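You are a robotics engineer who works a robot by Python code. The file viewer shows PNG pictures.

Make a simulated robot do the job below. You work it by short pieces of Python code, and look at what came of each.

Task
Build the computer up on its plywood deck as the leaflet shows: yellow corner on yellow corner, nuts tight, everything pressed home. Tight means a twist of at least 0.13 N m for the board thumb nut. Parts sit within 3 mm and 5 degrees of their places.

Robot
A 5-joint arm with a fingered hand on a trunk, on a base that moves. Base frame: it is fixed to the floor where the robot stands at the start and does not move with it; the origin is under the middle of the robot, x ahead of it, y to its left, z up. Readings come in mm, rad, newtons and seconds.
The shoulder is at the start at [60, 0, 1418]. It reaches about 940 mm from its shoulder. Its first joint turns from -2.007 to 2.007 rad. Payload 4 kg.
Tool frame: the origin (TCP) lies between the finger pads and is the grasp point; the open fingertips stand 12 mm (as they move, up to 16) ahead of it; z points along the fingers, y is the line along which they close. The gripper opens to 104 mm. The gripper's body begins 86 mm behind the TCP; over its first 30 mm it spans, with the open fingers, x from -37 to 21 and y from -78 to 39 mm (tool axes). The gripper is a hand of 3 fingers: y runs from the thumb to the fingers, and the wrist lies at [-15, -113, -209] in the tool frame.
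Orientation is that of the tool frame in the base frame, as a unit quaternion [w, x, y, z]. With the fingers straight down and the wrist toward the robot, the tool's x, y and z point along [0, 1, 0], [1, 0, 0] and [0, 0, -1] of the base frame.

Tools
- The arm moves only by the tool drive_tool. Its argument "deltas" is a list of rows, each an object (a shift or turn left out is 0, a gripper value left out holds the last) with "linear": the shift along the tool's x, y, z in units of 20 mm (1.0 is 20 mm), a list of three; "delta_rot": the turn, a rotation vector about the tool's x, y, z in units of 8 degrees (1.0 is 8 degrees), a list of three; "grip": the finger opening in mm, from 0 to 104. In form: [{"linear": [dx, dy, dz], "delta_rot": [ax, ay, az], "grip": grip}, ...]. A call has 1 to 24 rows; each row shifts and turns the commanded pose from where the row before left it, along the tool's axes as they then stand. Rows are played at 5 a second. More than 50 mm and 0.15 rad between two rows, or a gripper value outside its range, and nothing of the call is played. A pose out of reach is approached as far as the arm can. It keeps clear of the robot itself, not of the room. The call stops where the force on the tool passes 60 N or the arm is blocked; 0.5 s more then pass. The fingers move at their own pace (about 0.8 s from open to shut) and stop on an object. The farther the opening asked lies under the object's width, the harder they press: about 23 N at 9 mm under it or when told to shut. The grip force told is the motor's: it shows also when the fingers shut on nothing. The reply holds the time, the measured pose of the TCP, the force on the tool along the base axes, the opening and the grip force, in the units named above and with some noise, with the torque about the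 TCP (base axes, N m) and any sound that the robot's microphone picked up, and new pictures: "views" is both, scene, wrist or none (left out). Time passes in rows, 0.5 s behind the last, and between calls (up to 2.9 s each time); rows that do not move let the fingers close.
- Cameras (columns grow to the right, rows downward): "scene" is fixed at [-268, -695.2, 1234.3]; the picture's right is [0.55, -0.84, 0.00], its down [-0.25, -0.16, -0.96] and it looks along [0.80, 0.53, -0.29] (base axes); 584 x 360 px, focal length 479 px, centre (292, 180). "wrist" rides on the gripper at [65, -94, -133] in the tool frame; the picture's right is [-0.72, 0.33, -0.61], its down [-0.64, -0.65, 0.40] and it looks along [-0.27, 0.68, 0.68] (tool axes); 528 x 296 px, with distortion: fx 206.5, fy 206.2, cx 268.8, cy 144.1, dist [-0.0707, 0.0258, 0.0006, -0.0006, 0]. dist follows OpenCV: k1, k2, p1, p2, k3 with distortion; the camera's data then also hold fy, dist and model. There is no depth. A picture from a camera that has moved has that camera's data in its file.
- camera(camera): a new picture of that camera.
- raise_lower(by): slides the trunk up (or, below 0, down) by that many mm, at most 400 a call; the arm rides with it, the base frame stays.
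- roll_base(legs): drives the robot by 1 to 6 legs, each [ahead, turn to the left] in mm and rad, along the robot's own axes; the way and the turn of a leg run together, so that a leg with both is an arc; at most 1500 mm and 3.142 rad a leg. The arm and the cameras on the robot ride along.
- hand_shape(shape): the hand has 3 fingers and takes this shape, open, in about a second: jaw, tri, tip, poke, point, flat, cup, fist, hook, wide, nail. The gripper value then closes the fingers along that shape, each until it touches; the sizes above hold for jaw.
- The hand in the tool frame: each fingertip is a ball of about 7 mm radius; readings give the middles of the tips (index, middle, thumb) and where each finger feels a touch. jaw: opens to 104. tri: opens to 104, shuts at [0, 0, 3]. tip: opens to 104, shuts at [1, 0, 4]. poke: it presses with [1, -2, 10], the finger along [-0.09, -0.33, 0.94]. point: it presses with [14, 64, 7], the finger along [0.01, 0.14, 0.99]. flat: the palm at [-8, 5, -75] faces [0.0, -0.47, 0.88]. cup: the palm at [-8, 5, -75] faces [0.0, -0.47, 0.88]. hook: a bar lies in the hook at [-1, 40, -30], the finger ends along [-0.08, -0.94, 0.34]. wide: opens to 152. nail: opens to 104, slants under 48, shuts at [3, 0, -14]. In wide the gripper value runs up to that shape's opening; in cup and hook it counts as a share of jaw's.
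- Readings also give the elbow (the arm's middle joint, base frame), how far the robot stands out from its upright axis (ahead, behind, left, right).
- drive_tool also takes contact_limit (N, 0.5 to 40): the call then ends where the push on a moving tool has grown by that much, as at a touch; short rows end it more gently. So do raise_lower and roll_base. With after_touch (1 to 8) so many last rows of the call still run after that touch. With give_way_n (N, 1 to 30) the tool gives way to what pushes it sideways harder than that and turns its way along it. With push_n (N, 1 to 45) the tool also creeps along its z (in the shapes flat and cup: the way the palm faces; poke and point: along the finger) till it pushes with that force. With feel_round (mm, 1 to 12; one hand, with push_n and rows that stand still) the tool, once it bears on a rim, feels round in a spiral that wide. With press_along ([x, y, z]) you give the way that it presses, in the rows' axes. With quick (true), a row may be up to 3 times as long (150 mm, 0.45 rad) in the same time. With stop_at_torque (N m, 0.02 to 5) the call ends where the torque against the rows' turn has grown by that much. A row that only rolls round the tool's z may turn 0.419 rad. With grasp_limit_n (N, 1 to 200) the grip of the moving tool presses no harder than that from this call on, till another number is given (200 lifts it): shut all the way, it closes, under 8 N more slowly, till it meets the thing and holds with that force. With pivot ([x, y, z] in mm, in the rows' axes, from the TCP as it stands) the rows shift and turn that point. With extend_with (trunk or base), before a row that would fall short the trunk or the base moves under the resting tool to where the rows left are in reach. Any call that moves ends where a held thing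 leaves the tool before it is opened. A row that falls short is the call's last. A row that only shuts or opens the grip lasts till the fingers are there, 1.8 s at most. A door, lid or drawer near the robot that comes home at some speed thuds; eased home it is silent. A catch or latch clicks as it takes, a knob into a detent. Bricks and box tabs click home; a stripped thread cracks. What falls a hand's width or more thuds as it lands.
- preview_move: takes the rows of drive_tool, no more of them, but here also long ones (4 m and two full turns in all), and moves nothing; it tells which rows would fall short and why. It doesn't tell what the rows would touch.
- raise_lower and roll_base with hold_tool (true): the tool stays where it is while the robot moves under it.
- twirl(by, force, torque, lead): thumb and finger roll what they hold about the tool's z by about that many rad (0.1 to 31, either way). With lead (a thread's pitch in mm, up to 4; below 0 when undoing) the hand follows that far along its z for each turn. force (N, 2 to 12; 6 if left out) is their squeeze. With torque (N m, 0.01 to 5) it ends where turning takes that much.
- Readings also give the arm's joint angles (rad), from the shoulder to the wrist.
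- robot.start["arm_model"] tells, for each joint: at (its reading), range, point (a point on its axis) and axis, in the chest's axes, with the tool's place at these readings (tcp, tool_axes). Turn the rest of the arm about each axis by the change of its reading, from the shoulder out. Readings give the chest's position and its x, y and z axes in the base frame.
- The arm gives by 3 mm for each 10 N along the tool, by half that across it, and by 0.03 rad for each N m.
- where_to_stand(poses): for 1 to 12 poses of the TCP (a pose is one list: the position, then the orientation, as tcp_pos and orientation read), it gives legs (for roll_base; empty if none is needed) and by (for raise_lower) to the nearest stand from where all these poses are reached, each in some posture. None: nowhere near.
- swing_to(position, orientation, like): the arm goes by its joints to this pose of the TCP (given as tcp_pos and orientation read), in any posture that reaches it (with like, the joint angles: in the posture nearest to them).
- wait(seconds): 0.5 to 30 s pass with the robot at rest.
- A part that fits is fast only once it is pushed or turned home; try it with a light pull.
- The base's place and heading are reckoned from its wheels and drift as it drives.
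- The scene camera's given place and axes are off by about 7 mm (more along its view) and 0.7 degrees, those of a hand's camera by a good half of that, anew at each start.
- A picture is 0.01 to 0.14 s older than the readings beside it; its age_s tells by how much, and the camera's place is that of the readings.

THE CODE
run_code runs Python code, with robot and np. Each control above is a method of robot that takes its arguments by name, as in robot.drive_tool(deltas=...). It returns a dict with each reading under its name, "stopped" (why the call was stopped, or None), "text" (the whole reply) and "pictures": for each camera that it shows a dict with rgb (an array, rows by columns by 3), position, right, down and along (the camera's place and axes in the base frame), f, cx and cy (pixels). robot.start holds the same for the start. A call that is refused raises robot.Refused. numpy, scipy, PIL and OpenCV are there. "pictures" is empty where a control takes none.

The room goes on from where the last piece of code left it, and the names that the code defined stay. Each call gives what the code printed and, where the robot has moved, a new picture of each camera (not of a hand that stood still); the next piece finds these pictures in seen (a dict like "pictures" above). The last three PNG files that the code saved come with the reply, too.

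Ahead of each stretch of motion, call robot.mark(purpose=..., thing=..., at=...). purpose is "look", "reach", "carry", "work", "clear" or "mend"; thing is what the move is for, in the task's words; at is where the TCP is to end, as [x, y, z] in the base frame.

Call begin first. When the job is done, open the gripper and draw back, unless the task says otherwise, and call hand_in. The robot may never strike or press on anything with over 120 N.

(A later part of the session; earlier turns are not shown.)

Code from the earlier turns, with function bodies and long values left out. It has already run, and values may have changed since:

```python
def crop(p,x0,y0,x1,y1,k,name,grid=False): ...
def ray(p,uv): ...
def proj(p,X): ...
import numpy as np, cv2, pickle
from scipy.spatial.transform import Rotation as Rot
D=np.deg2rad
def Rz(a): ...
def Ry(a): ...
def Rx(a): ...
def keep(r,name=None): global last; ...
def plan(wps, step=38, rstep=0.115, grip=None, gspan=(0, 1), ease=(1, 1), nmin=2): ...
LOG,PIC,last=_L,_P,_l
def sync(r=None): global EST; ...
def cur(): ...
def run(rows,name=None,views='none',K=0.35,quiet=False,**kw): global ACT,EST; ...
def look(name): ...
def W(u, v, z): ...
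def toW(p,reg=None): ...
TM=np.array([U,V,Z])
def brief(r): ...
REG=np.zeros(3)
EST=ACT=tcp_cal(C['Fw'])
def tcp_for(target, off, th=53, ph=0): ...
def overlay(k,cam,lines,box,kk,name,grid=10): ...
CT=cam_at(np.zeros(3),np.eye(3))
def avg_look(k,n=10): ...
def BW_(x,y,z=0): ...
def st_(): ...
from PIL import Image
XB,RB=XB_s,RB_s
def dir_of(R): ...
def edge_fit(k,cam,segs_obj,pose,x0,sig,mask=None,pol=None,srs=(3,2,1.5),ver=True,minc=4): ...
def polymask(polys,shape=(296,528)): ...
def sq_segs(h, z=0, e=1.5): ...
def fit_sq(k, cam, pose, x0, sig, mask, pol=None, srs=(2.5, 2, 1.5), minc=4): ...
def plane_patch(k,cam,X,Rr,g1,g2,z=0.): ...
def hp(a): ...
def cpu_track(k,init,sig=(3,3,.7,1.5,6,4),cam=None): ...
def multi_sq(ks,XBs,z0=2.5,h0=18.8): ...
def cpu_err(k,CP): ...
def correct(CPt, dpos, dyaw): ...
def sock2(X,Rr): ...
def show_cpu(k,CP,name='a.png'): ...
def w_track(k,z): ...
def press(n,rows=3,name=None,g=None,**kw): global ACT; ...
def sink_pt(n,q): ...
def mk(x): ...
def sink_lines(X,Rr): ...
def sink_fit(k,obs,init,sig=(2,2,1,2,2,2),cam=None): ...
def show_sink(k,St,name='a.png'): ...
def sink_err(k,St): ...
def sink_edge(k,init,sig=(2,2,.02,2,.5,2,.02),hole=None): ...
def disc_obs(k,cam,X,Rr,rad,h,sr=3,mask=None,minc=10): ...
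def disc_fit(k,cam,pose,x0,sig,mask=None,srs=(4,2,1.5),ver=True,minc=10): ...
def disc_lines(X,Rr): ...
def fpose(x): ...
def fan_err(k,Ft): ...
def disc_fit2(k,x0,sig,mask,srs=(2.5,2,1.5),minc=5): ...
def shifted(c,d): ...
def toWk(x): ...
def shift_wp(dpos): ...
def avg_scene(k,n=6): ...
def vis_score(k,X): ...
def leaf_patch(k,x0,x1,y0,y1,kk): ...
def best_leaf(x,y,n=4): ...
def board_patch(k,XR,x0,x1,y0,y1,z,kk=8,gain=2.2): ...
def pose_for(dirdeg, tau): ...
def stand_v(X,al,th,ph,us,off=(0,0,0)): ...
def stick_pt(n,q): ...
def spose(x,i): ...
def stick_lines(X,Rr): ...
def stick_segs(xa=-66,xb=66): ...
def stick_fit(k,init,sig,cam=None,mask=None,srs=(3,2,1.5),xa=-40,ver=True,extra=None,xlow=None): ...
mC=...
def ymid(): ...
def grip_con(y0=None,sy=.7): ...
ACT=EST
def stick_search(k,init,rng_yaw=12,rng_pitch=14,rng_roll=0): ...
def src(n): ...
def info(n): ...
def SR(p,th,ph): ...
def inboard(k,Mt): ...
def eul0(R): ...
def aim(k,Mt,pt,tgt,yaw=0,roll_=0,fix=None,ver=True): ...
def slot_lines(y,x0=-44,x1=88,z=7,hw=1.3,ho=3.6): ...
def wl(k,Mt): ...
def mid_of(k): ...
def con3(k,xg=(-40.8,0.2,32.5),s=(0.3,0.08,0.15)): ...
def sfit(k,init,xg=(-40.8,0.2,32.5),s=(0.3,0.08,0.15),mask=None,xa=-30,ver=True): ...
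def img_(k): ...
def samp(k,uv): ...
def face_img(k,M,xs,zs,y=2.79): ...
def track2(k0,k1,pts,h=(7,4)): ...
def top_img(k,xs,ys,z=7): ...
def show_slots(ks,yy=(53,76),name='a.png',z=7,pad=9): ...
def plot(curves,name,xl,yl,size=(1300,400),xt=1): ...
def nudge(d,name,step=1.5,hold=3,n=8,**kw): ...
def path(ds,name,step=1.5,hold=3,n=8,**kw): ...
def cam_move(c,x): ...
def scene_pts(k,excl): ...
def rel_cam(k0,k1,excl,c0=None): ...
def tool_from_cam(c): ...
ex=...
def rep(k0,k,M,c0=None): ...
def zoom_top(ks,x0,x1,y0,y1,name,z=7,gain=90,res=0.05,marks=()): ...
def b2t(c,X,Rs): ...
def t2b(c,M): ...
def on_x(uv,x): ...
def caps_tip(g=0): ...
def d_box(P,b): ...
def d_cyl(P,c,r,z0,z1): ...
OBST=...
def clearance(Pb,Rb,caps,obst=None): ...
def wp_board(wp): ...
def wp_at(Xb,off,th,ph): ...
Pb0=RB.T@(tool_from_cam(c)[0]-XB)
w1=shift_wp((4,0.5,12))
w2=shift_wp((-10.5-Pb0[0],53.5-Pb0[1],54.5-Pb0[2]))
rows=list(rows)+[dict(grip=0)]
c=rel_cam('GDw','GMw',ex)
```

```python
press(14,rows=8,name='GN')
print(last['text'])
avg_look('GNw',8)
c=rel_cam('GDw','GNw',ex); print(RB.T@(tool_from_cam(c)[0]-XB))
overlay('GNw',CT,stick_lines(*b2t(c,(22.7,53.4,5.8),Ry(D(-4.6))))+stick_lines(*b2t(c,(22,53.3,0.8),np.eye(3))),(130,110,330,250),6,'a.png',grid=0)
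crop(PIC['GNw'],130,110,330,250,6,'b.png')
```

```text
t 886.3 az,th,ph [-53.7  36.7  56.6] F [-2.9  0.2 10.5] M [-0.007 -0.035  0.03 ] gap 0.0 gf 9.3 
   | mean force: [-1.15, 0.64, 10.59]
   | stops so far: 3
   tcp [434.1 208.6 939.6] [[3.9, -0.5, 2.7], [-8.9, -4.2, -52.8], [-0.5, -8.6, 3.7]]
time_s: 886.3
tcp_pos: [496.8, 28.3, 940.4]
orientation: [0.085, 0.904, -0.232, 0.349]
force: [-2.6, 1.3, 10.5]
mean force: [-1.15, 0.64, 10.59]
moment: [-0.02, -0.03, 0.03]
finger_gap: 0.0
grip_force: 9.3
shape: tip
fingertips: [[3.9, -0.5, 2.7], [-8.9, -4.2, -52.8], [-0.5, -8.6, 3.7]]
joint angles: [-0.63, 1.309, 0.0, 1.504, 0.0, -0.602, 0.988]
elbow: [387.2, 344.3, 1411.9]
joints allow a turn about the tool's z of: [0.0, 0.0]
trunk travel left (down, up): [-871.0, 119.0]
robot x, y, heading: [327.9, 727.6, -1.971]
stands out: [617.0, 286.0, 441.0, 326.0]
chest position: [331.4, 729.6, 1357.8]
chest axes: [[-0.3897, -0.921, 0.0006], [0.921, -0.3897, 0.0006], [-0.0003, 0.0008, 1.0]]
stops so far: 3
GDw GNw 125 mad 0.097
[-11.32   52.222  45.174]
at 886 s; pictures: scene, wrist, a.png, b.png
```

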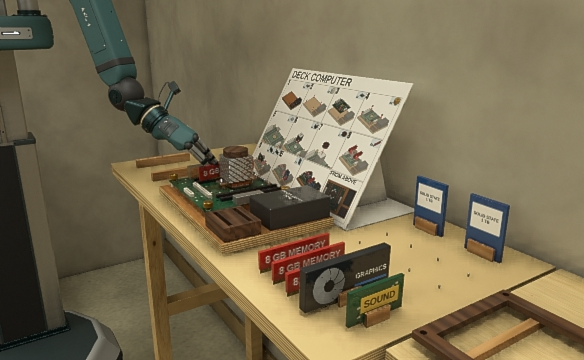

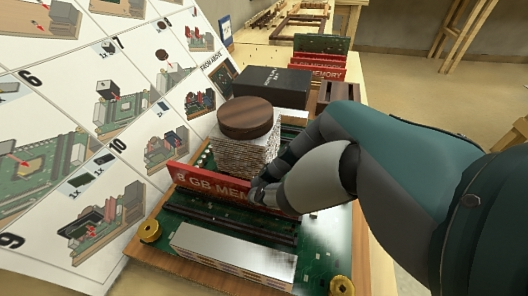

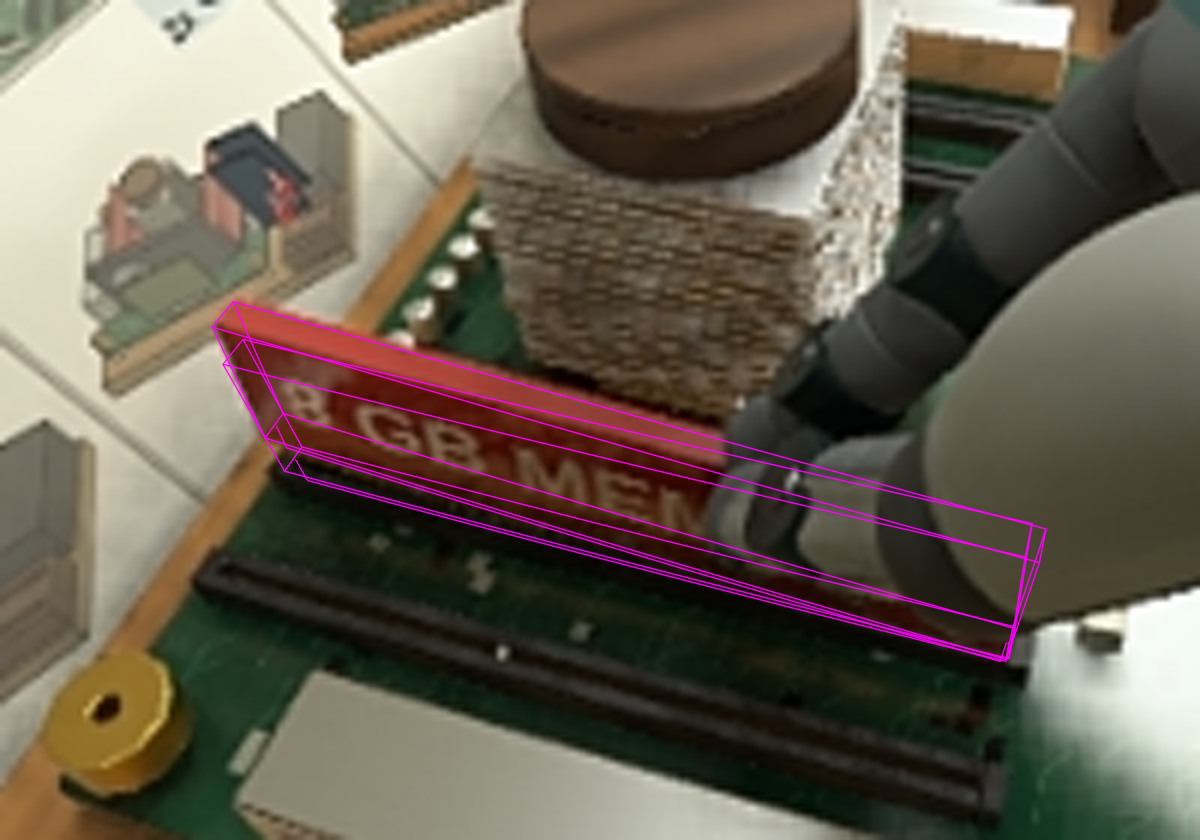

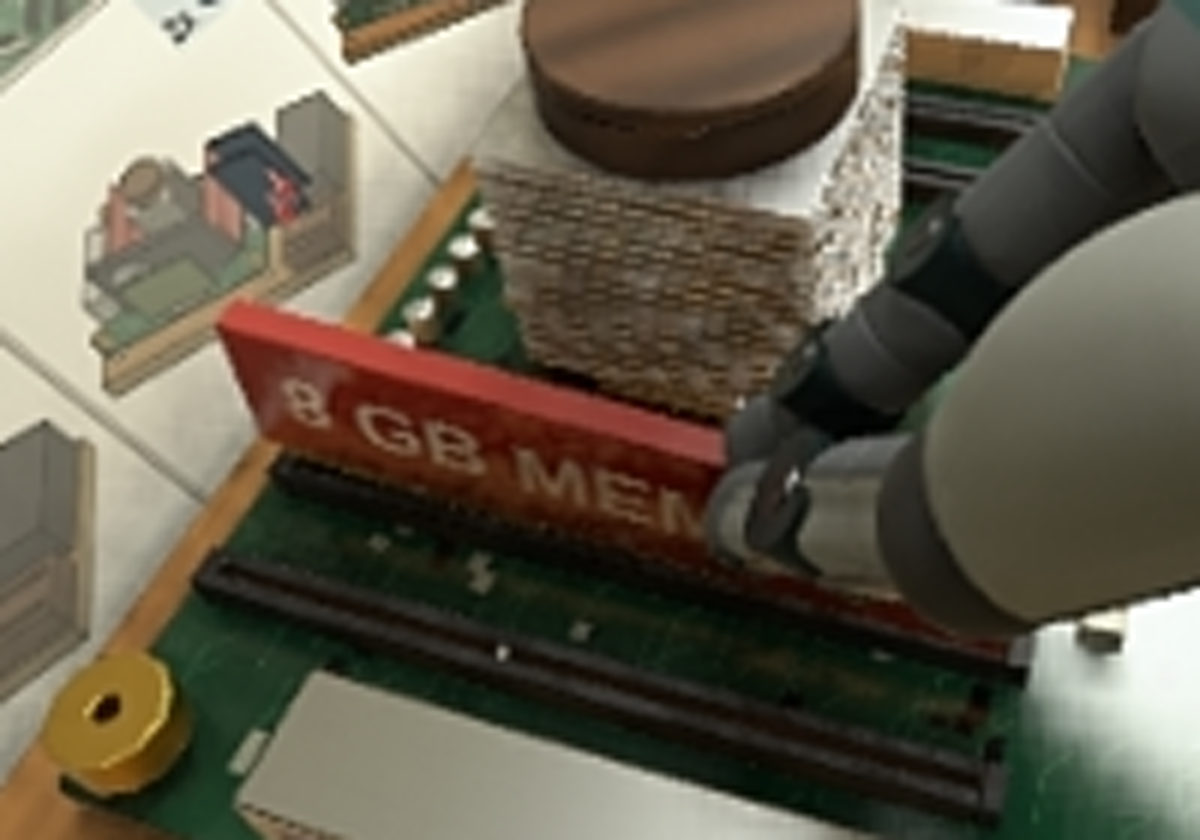

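```python
def top_img_c(k,c,xs,ys,z=7):
    XX,YY=np.meshgrid(xs,ys); P=np.stack([XX,YY,np.full_like(XX,z)],-1).reshape(-1,3)
    return samp(k,proj(c,XB+P@RB.T).reshape(XX.shape+(2,)))
def side_img_c(k,c,xs,zs,y):
    XX,ZZ=np.meshgrid(xs,zs); P=np.stack([XX,np.full_like(XX,y),ZZ],-1).reshape(-1,3)
    return samp(k,proj(c,XB+P@RB.T).reshape(XX.shape+(2,)))
avg_look('GNw',20)
CAMS={k:rel_cam('GDw',k,ex) for k in ('GBw','GLw','GMw','GNw')}
xs=np.arange(98,-56,-0.11); zs=np.arange(52,-6,-0.2); out=[]
for k in ('GBw','GLw','GNw'):
    I=np.clip(255*(np.clip(side_img_c(k,CAMS[k],xs,zs,56.5),0,255)/130)**0.65,0,255).astype(np.uint8).copy()
    for x in range(-50,100,10):
        for z in (0,7): cv2.drawMarker(I,(int((98-x)/0.11),int((52-z)/0.2)),(255,0,255),cv2.MARKER_CROSS,7,1)
        cv2.putText(I,str(x),(int((98-x)/0.11)-8,285),0,0.4,(255,255,0))
    out.append(I)
Image.fromarray(np.vstack(out)).save('a.png')
im=np.clip(255*(img_('GNw')/140)**0.6,0,255).astype(np.uint8)
crop(im,265,195,320,235,22,'b.png')
```

```text
GDw GBw 129 mad 0.075
GDw GLw 132 mad 0.054
GDw GMw 118 mad 0.114
GDw GNw 125 mad 0.095
at 886 s; pictures: a.png, b.png
```

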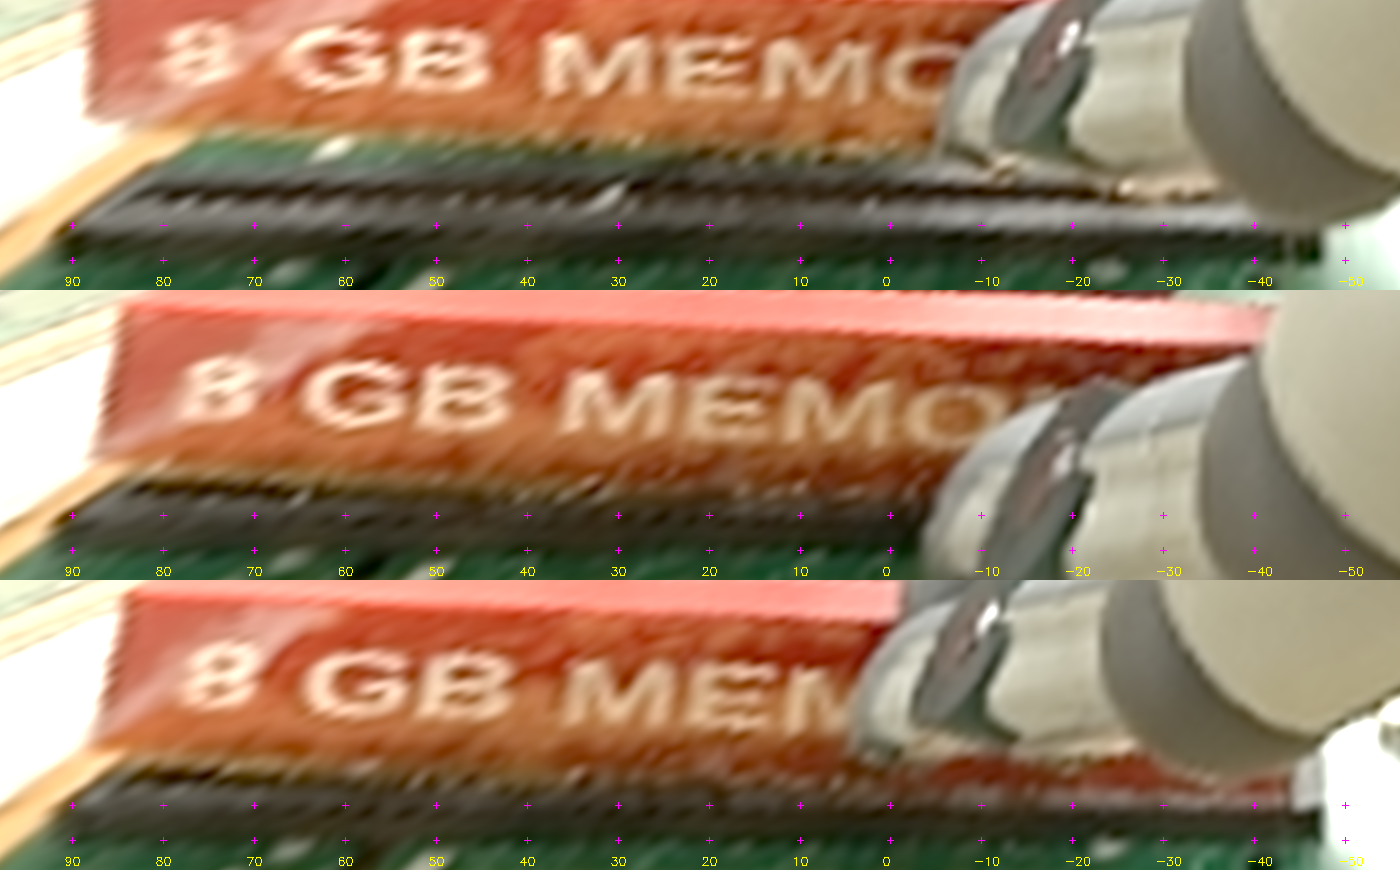

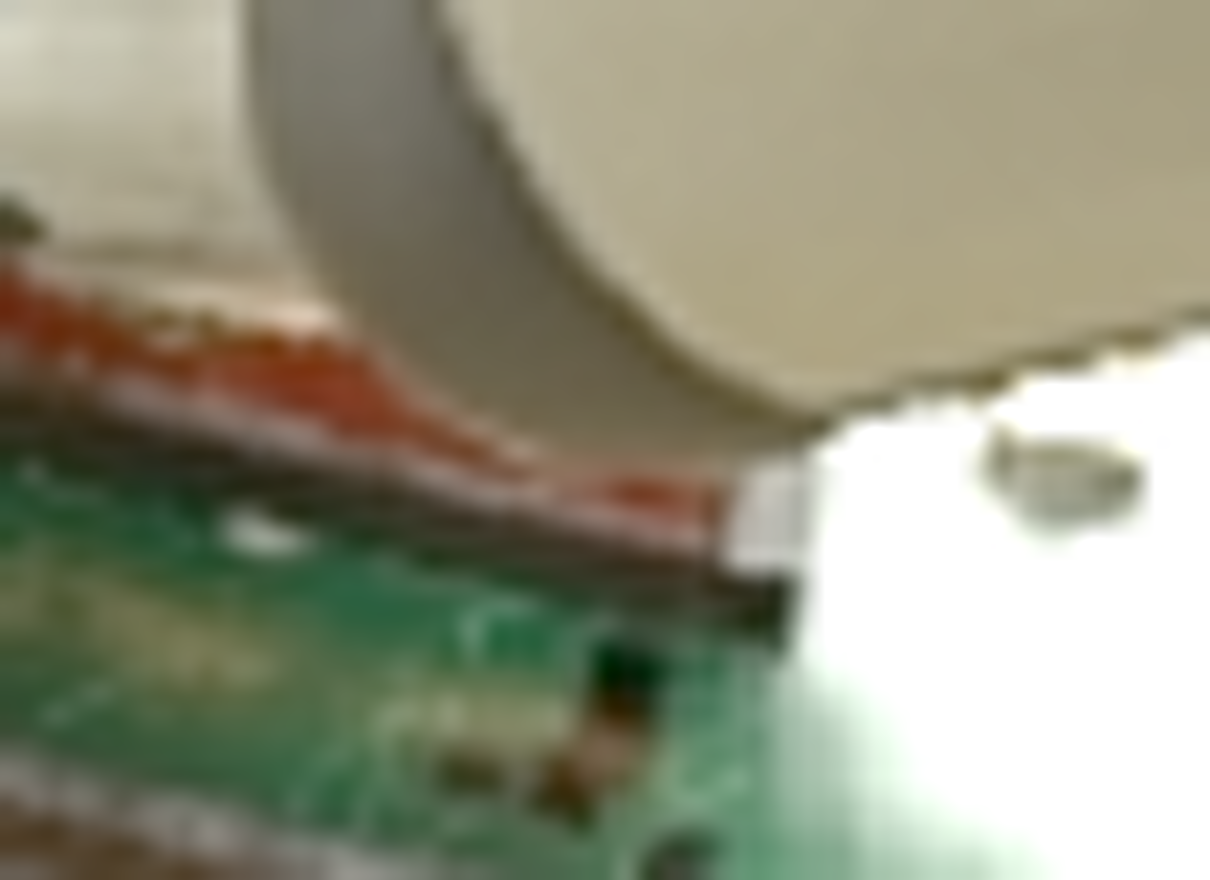

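```python
press(24,rows=8,name='GO')
print([l for l in last['text'].split('\n') if 'heard' in l or 'mean' in l])
avg_look('GOw',8)
c=rel_cam('GDw','GOw',ex); print(RB.T@(tool_from_cam(c)[0]-XB))
overlay('GOw',CT,stick_lines(*b2t(c,(22.7,53.4,5.8),Ry(D(-4.6))))+stick_lines(*b2t(c,(22,53.3,0.8),np.eye(3))),(130,110,330,250),6,'a.png',grid=0)
crop(PIC['GOw'],130,110,330,250,6,'b.png')
```

```text
t 888.3 az,th,ph [-53.7  35.8  56.8] F [ 2.2 -1.6 25.7] M [-0.155 -0.12  -0.03 ] gap 0.0 gf 20.0 
   | mean force: [1.1, -2.2, 22.78]
   | touch: [[-1.3, 2.0, 7.7], -, [-2.0, -0.7, 4.5]]
   | stops so far: 3
   tcp [436.6 205.5 939.8] [[1.7, 2.6, 3.9], [-9.6, -2.3, -57.7], [-2.1, -5.1, 3.9]]
['mean force: [1.1, -2.2, 22.78]']
GDw GOw 125 mad 0.104
[-9.323 49.485 45.465]
at 888 s; pictures: scene, wrist, a.png, b.png
```

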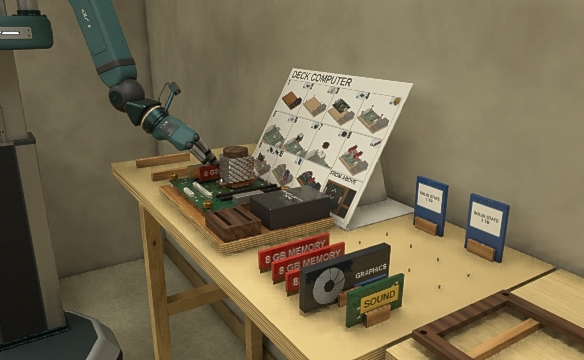

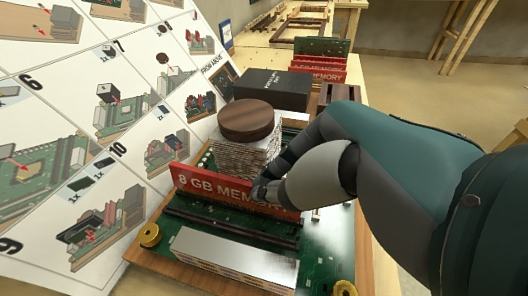

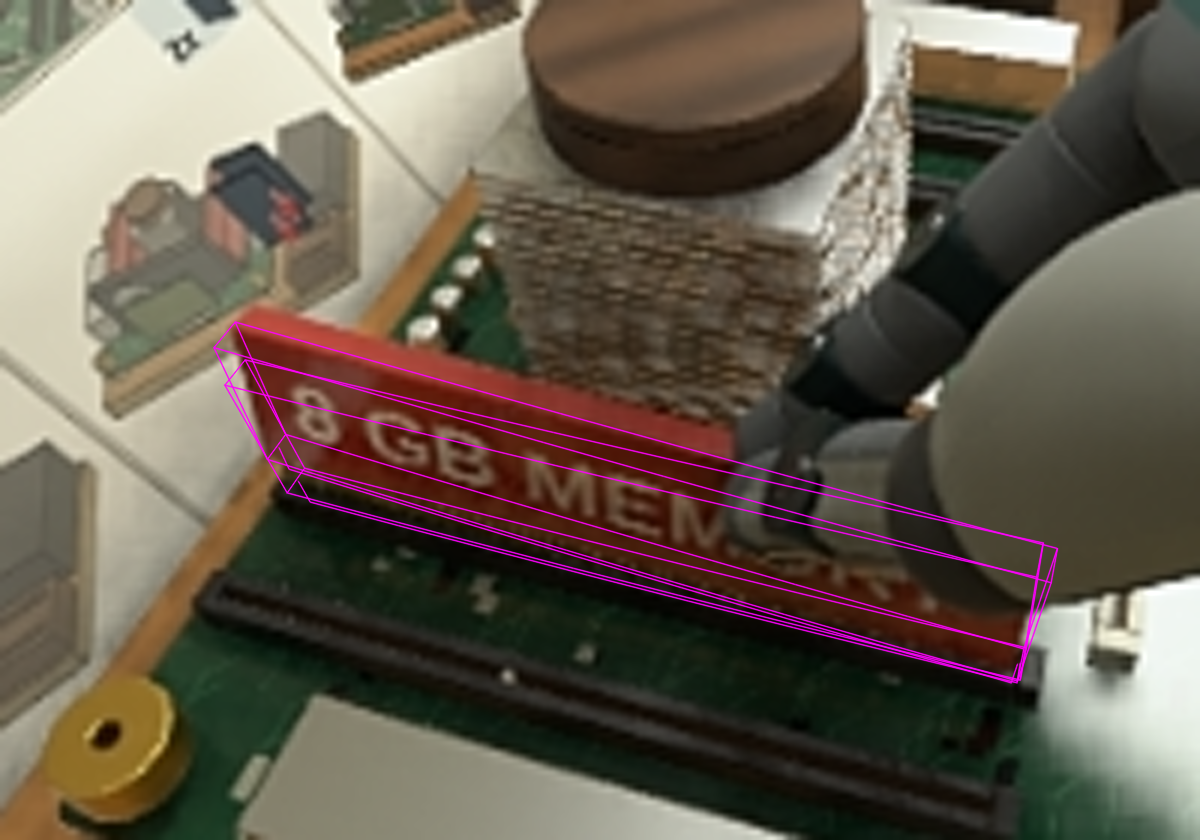

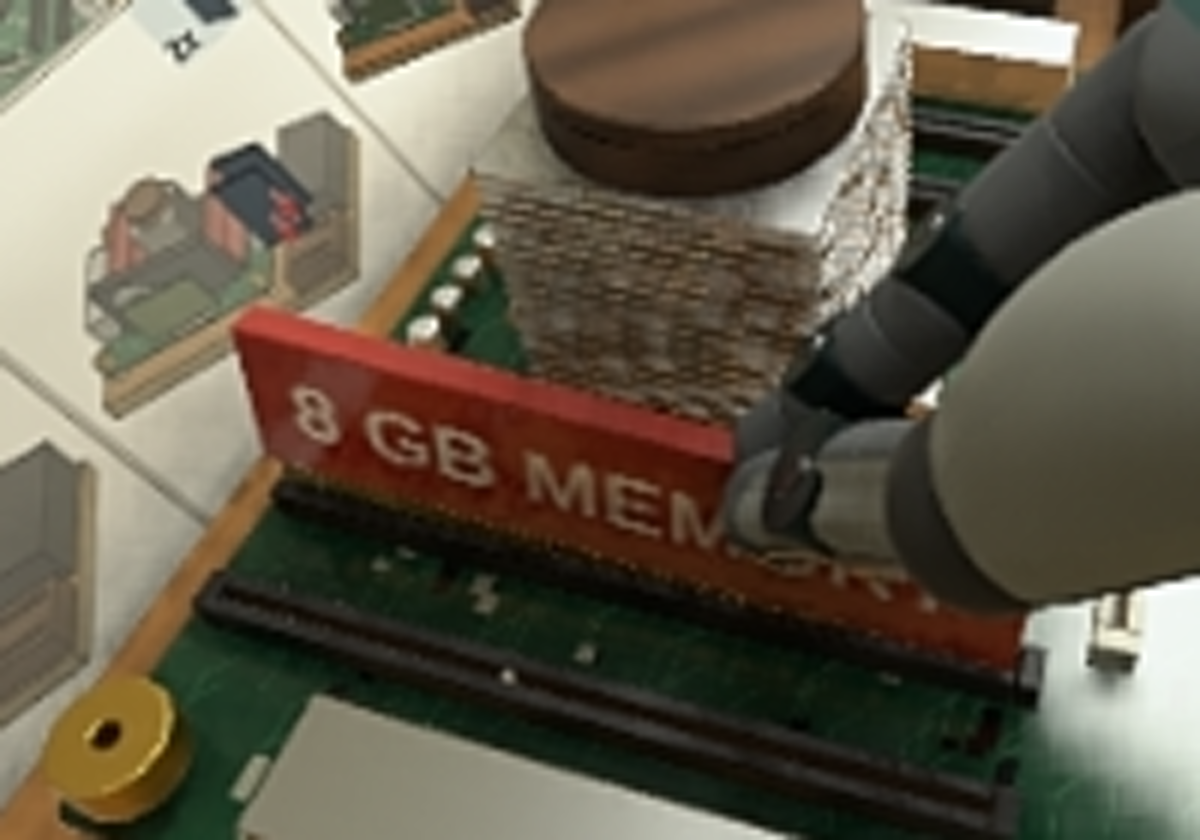

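```python
avg_look('GOw',24)
c=CAMS['GOw']=rel_cam('GDw','GOw',ex)
mP=polymask([[(249,190),(252,176),(275,155),(330,100),(400,100),(400,215),(292,213),(275,205),(252,202)]])
print(mP.dtype,mC.dtype,mC.mean())
Mi=b2t(c,(22.7,53.4,5.8),Ry(D(-4.6))@Rx(D(8)))
def conB(c,y=53.3,sy=0.2):
    def f(X,Rr):
        Xb,Rb=t2b(c,(X,Rr)); e=eul0(Rb)
        return [((Xb+Rb@[-60,0,4])[1]-y)/sy,((Xb+Rb@[0,0,1])[1]-y)/sy]
    return f
Mo=stick_fit('GOw',Mi,(5,5,5,8,8,8),mask=mP,xa=-5,extra=conB(c),srs=(4,3,2,1.5))
Xo,Ro=t2b(c,Mo); print(Xo,eul0(Ro),Xo+Ro@[-66,0,0],Xo+Ro@[12,0,0])
overlay('GOw',CT,stick_lines(*Mo),(160,150,320,240),8,'a.png',grid=0)
xs=np.arange(76,-72,-0.105); zs=np.arange(42,-16,-0.105)
I=face_img('GOw',Mo,xs,zs,y=0.8)
I=np.clip(255*(np.clip(I,0,255)/110)**0.65,0,255).astype(np.uint8).copy()
for x in range(-70,80,10):
    cv2.drawMarker(I,(int((76-x)/0.105),int(42/0.105)),(255,0,255),cv2.MARKER_CROSS,7,1); cv2.putText(I,str(x),(int((76-x)/0.105)-8,545),0,0.4,(255,255,0))
Image.fromarray(I).save('b.png')
```

```text
GDw GOw 125 mad 0.106
bool bool 0.04938319000819001
GOw stick [0.38 0.09 0.51 0.96 0.46 0.18] [(0, 45, -0.19, 0.09), (1, 46, 0.16, 0.12), (2, 42, 0.06, 0.09), (3, 13, -0.08, 0.11), (4, 2, 0.21, 0.02)]
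[22.796 54.123  6.084] [ 8.944 -4.167  0.25 ] [-43.029  53.836   1.288] [34.764 54.175  6.956]
at 888 s; pictures: a.png, b.png
```

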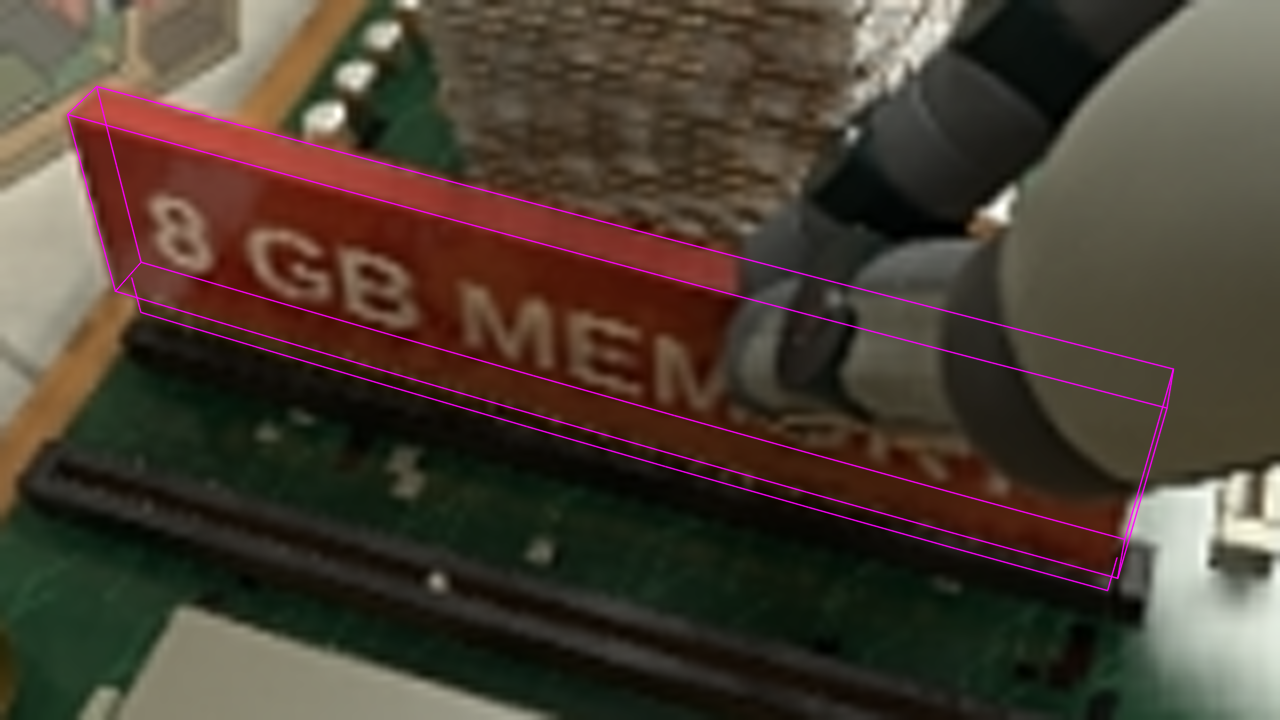

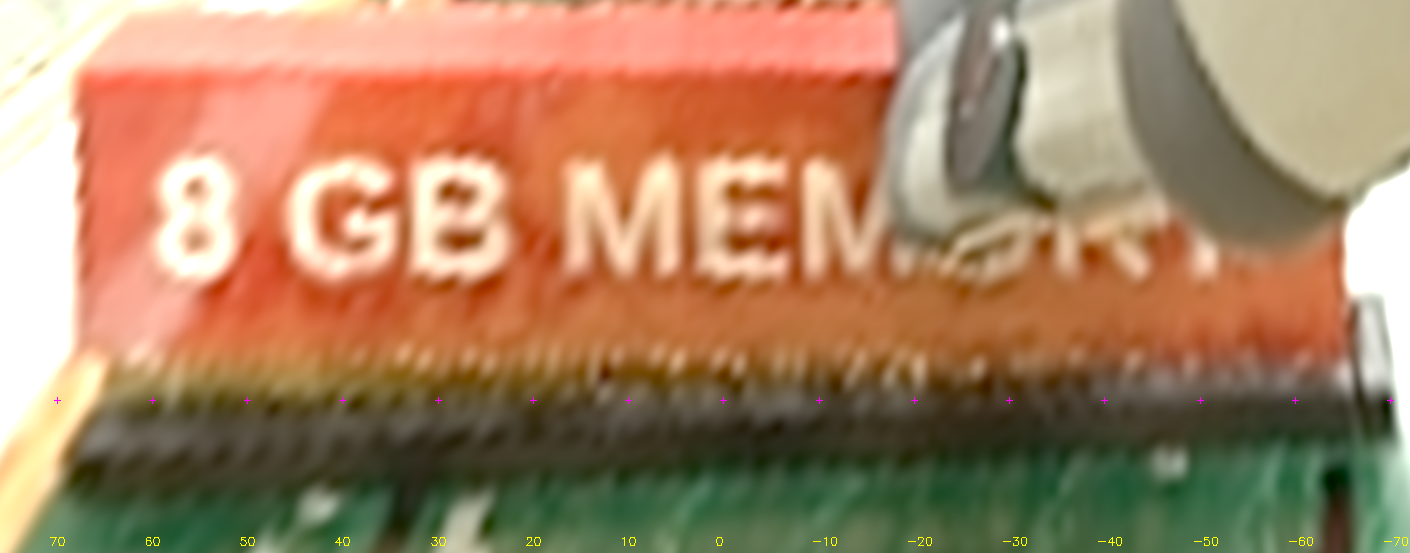

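```python
def drag(n,ds,name,pre=3,post=2,step=0.8,**kw):
    """keep a downward push of n newtons while shifting by the board-frame steps ds"""
    global ACT
    p,R,an=cur(); rows=[dict(linear=[0,0,0]) for i in range(pre)]
    for d in ds:
        db=shift_wp(d)[0]-p; m=max(1,int(np.ceil(np.linalg.norm(db)/step)))
        rows+=[dict(linear=[float(x) for x in R.T@db/m/20]) for i in range(m)]
    rows+=[dict(linear=[0,0,0]) for i in range(post)]
    r=robot.drive_tool(deltas=rows,push_n=float(n),press_along=[float(x) for x in R.T@np.array([0,0,-1.])],**kw)
    keep(r); brief(r); sync(); ACT=EST
    print('   tips',r['fingertips'])
    look(name); avg_look(name+'w',10)
def slot_state(k,Xi,ei,ref='GDw',y=53.3,mask=None,xa=-5,show=(160,150,320,240)):
    c=CAMS[k]=rel_cam(ref,k,ex); P,R=tool_from_cam(c)
    Mi=b2t(c,Xi,Rot.from_euler('xyz',ei,degrees=True).as_matrix())
    Mo=stick_fit(k,Mi,(5,5,5,8,8,8),mask=mP if mask is None else mask,xa=xa,extra=conB(c,y),srs=(4,3,2,1.5))
    Xo,Ro=t2b(c,Mo); print('tcp',(RB.T@(P-XB)).round(1),'stick',Xo.round(2),eul0(Ro).round(1),'front',(Xo+Ro@[-66,0,0]).round(2),'notch',(Xo+Ro@[12,0,0]).round(2))
    overlay(k,CT,stick_lines(*Mo),show,8,'a.png',grid=0); crop(PIC[k],*show,8,'b.png')
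    return Xo,eul0(Ro)
drag(5,[(0,1.5,0),(-3.5,0,0)],'GP',pre=4)
Xs_,es_=slot_state('GPw',(22.5,53.6,5.8),(3,-4.2,0))
```

```text
t 891.1 az,th,ph [-53.7  36.5  56.5] F [ 8.7 -2.2  4.1] M [-0.115 -0.114  0.   ] gap 0.0 gf 19.4 
   | mean force: [6.6, -5.46, 5.71]
   | touch: [[-1.3, 4.4, 9.0], -, [-2.8, -0.5, 4.9]]
   | stops so far: 3
   tips [[1.8, 3.1, 3.3], [-9.6, -2.3, -57.7], [-1.5, -5.1, 2.5]]
GDw GPw 124 mad 0.106
GPw stick [-0.09 -1.05  0.23  2.01 -0.45  0.14] [(0, 45, -0.19, 0.07), (1, 46, 0.17, 0.11), (2, 42, 0.04, 0.08), (3, 12, -0.03, 0.09), (4, 2, 0.19, 0.0)]
tcp [-9.9 52.3 47. ] stick [22.61 53.72  6.4 ] [ 5.  -4.7  0.1] front [-43.17  53.59   1.04] notch [34.57 53.75  7.37]
at 891 s; pictures: scene, wrist, a.png, b.png
```

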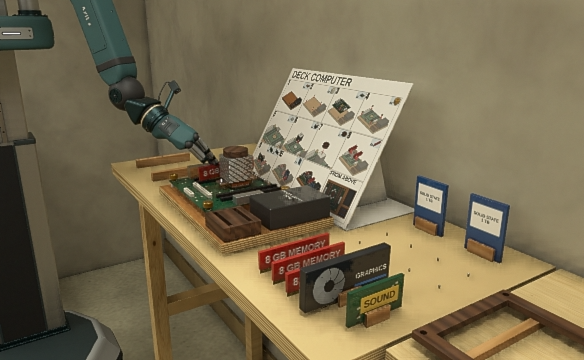

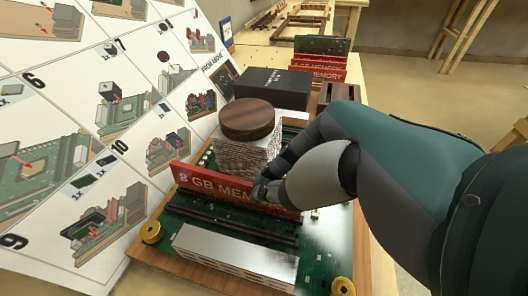

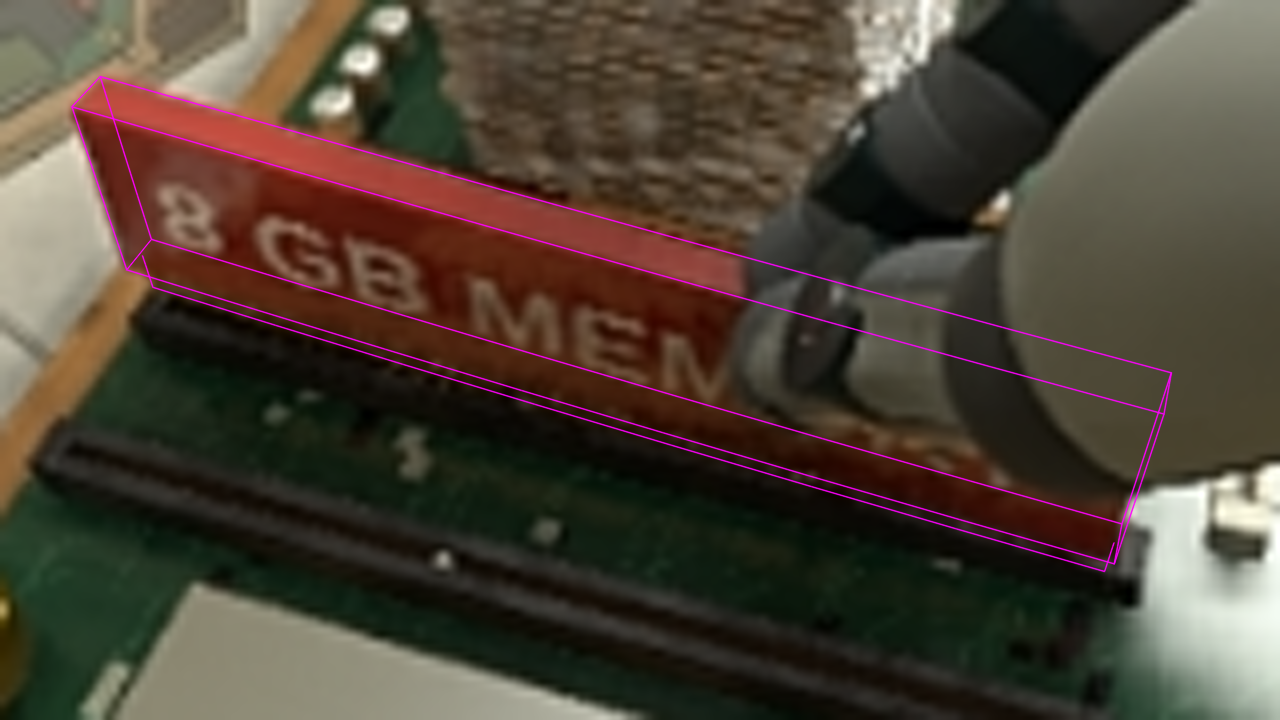

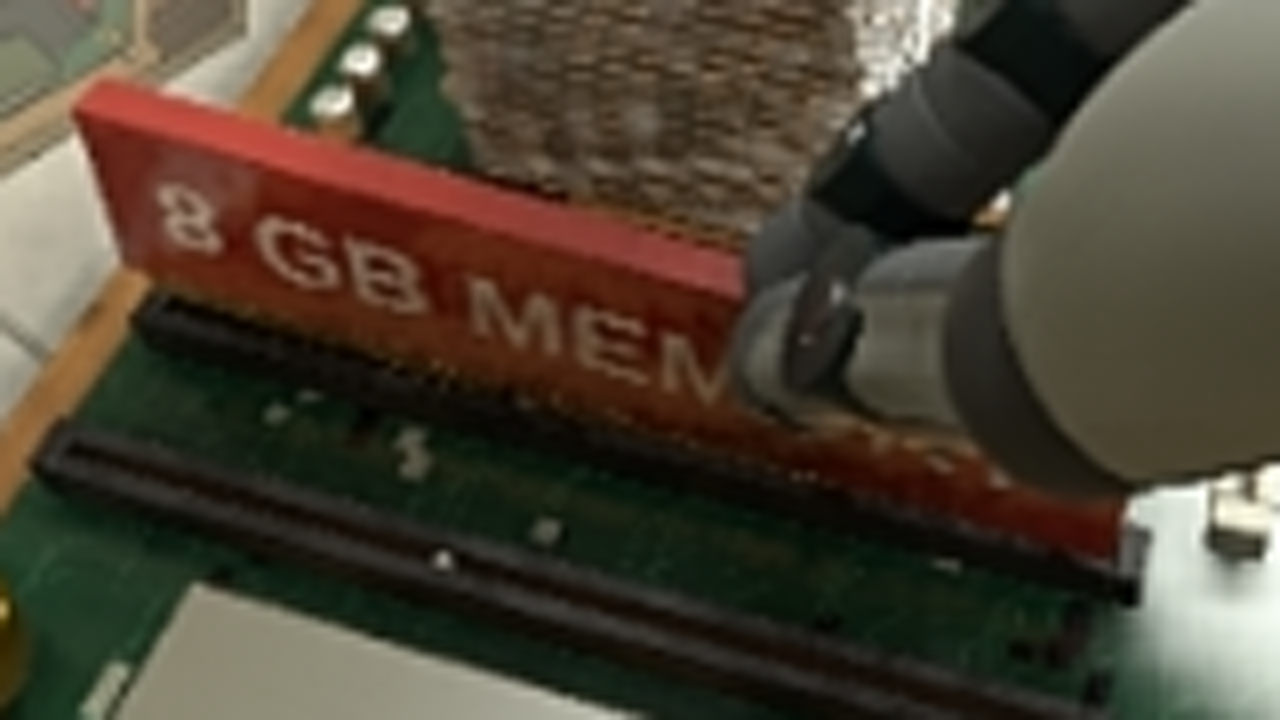

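```python
drag(6,[(3.0,0.3,0),(3.5,0.3,0)],'GQ',pre=0,post=3,step=0.8)
Xs_,es_=slot_state('GQw',Xs_,es_)
```

```text
t 893.7 az,th,ph [-53.6  36.8  56.5] F [-1.6 -1.9  5.1] M [-0.071  0.013 -0.04 ] gap 0.0 gf 19.9 
   | mean force: [-2.87, -0.96, 5.91]
   | touch: [[-2.7, 4.3, 8.6], -, [-2.7, -1.1, 5.2]]
   | stops so far: 3
   tips [[1.8, 3.1, 3.3], [-9.6, -2.3, -57.7], [-3.3, -5.7, 3.2]]
GDw GQw 122 mad 0.113
GQw stick [-0.18 -0.31  0.53  0.84  0.5   0.21] [(0, 45, -0.19, 0.08), (1, 46, 0.2, 0.11), (2, 42, 0.03, 0.08), (3, 12, -0.01, 0.17), (4, 2, 0.05, 0.01)]
tcp [-9.  51.9 47.3] stick [22.13 54.01  6.56] [ 5.8 -4.2  0.4] front [-43.69  53.59   1.75] notch [34.1  54.09  7.43]
at 894 s; pictures: scene, wrist, a.png, b.png
```

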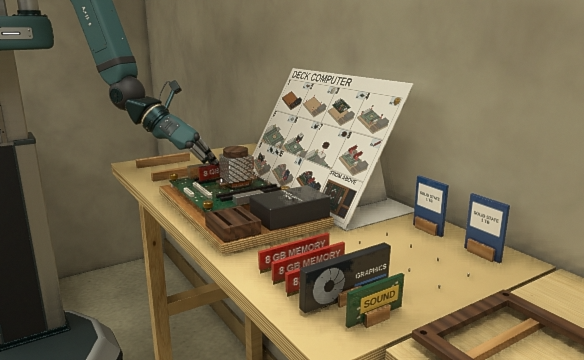

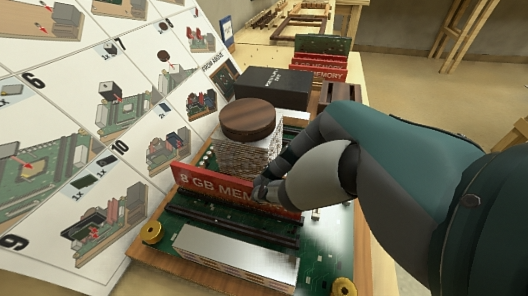

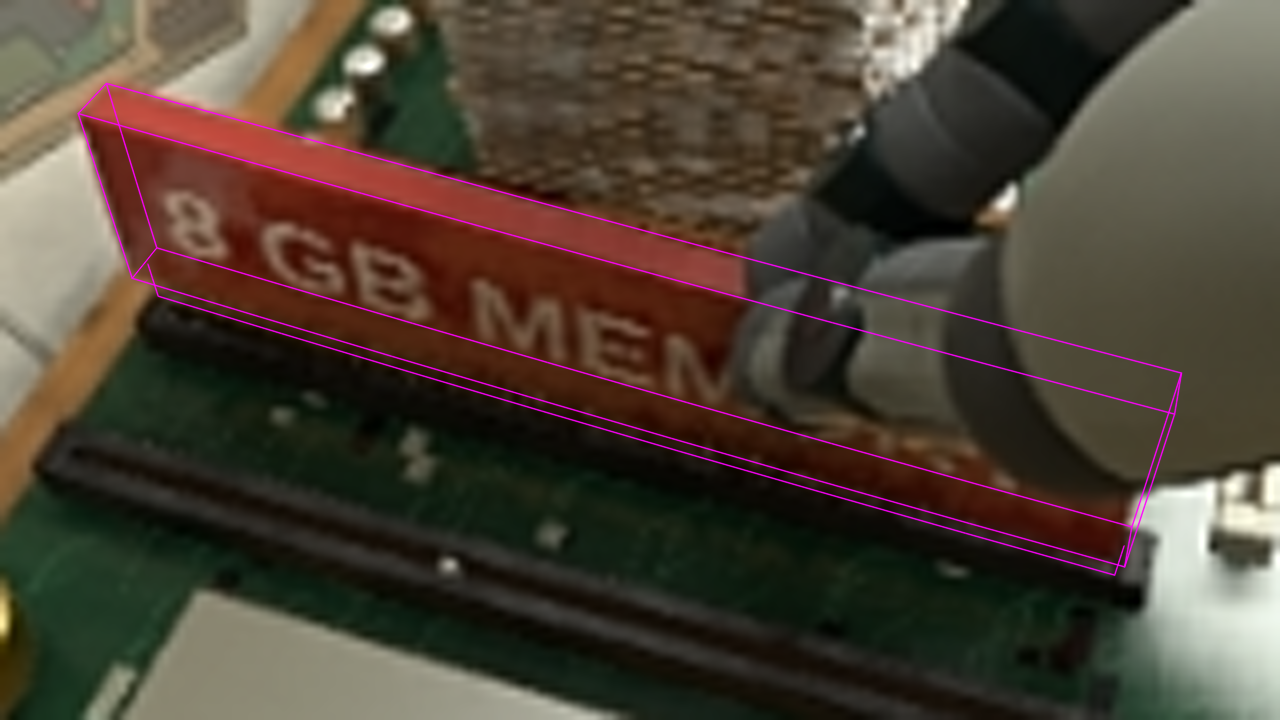

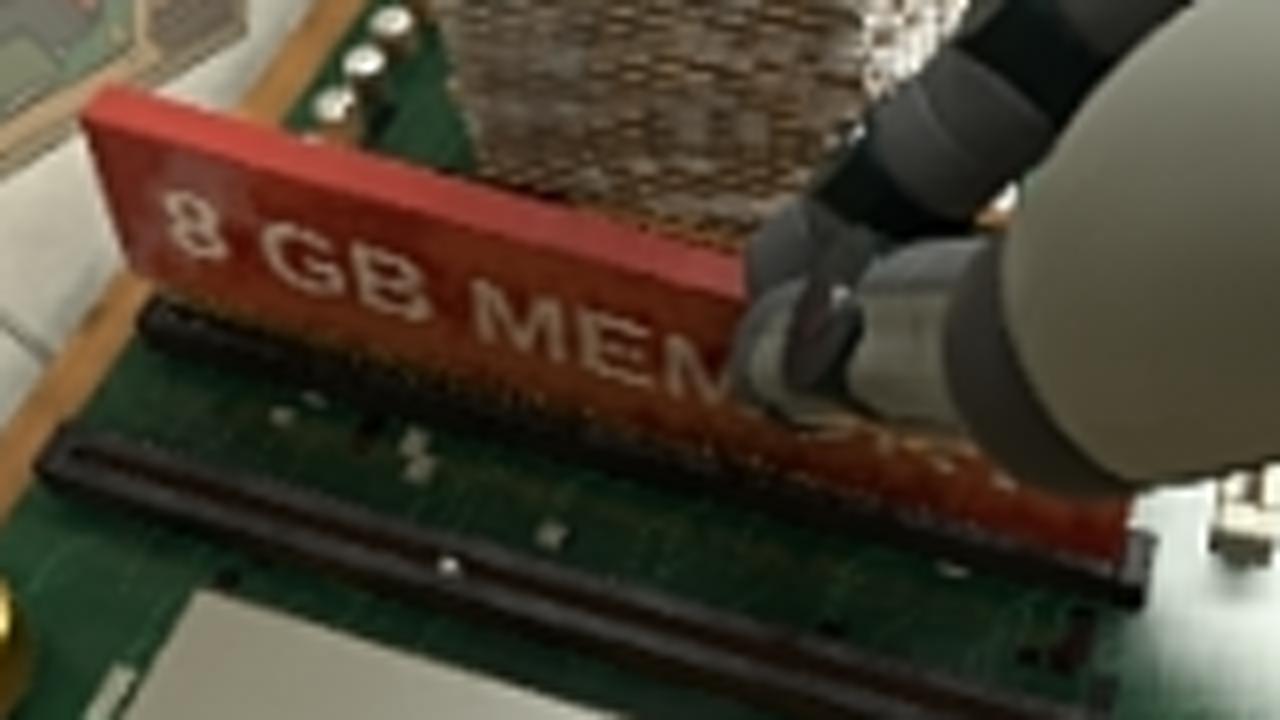

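```python
avg_look('GQw',24)
xs=np.arange(98,-54,-0.11); ys=np.arange(46,61,0.075); out=[]; prof=[]
for k in ('GBw','GLw','GNw','GOw','GPw','GQw'):
    I0=top_img_c(k,CAMS[k],xs,ys); prof.append(I0)
    I=np.clip(255*(np.clip(I0,0,255)/80)**0.8,0,255).astype(np.uint8).copy()
    for x in range(-50,100,10):
        cv2.drawMarker(I,(int((98-x)/0.11),int((53.25-46)/0.075)),(255,0,255),cv2.MARKER_CROSS,7,1)
        cv2.putText(I,str(x),(int((98-x)/0.11)-8,195),0,0.4,(255,255,0))
    cv2.putText(I,k,(4,14),0,0.5,(0,0,255)); out.append(I)
Image.fromarray(np.vstack(out)).save('a.png')
Image.fromarray(np.vstack([plot([(ys,np.mean(I[:,(xs>x0)&(xs<x1),ch],axis=1)) for I in prof],None,(46,61),(0,top),size=(1300,300)) for x0,x1 in ((65,82),(38,55)) for ch,top in ((0,110),(2,50))])).save('b.png')
```

```text
at 894 s; pictures: a.png, b.png
```

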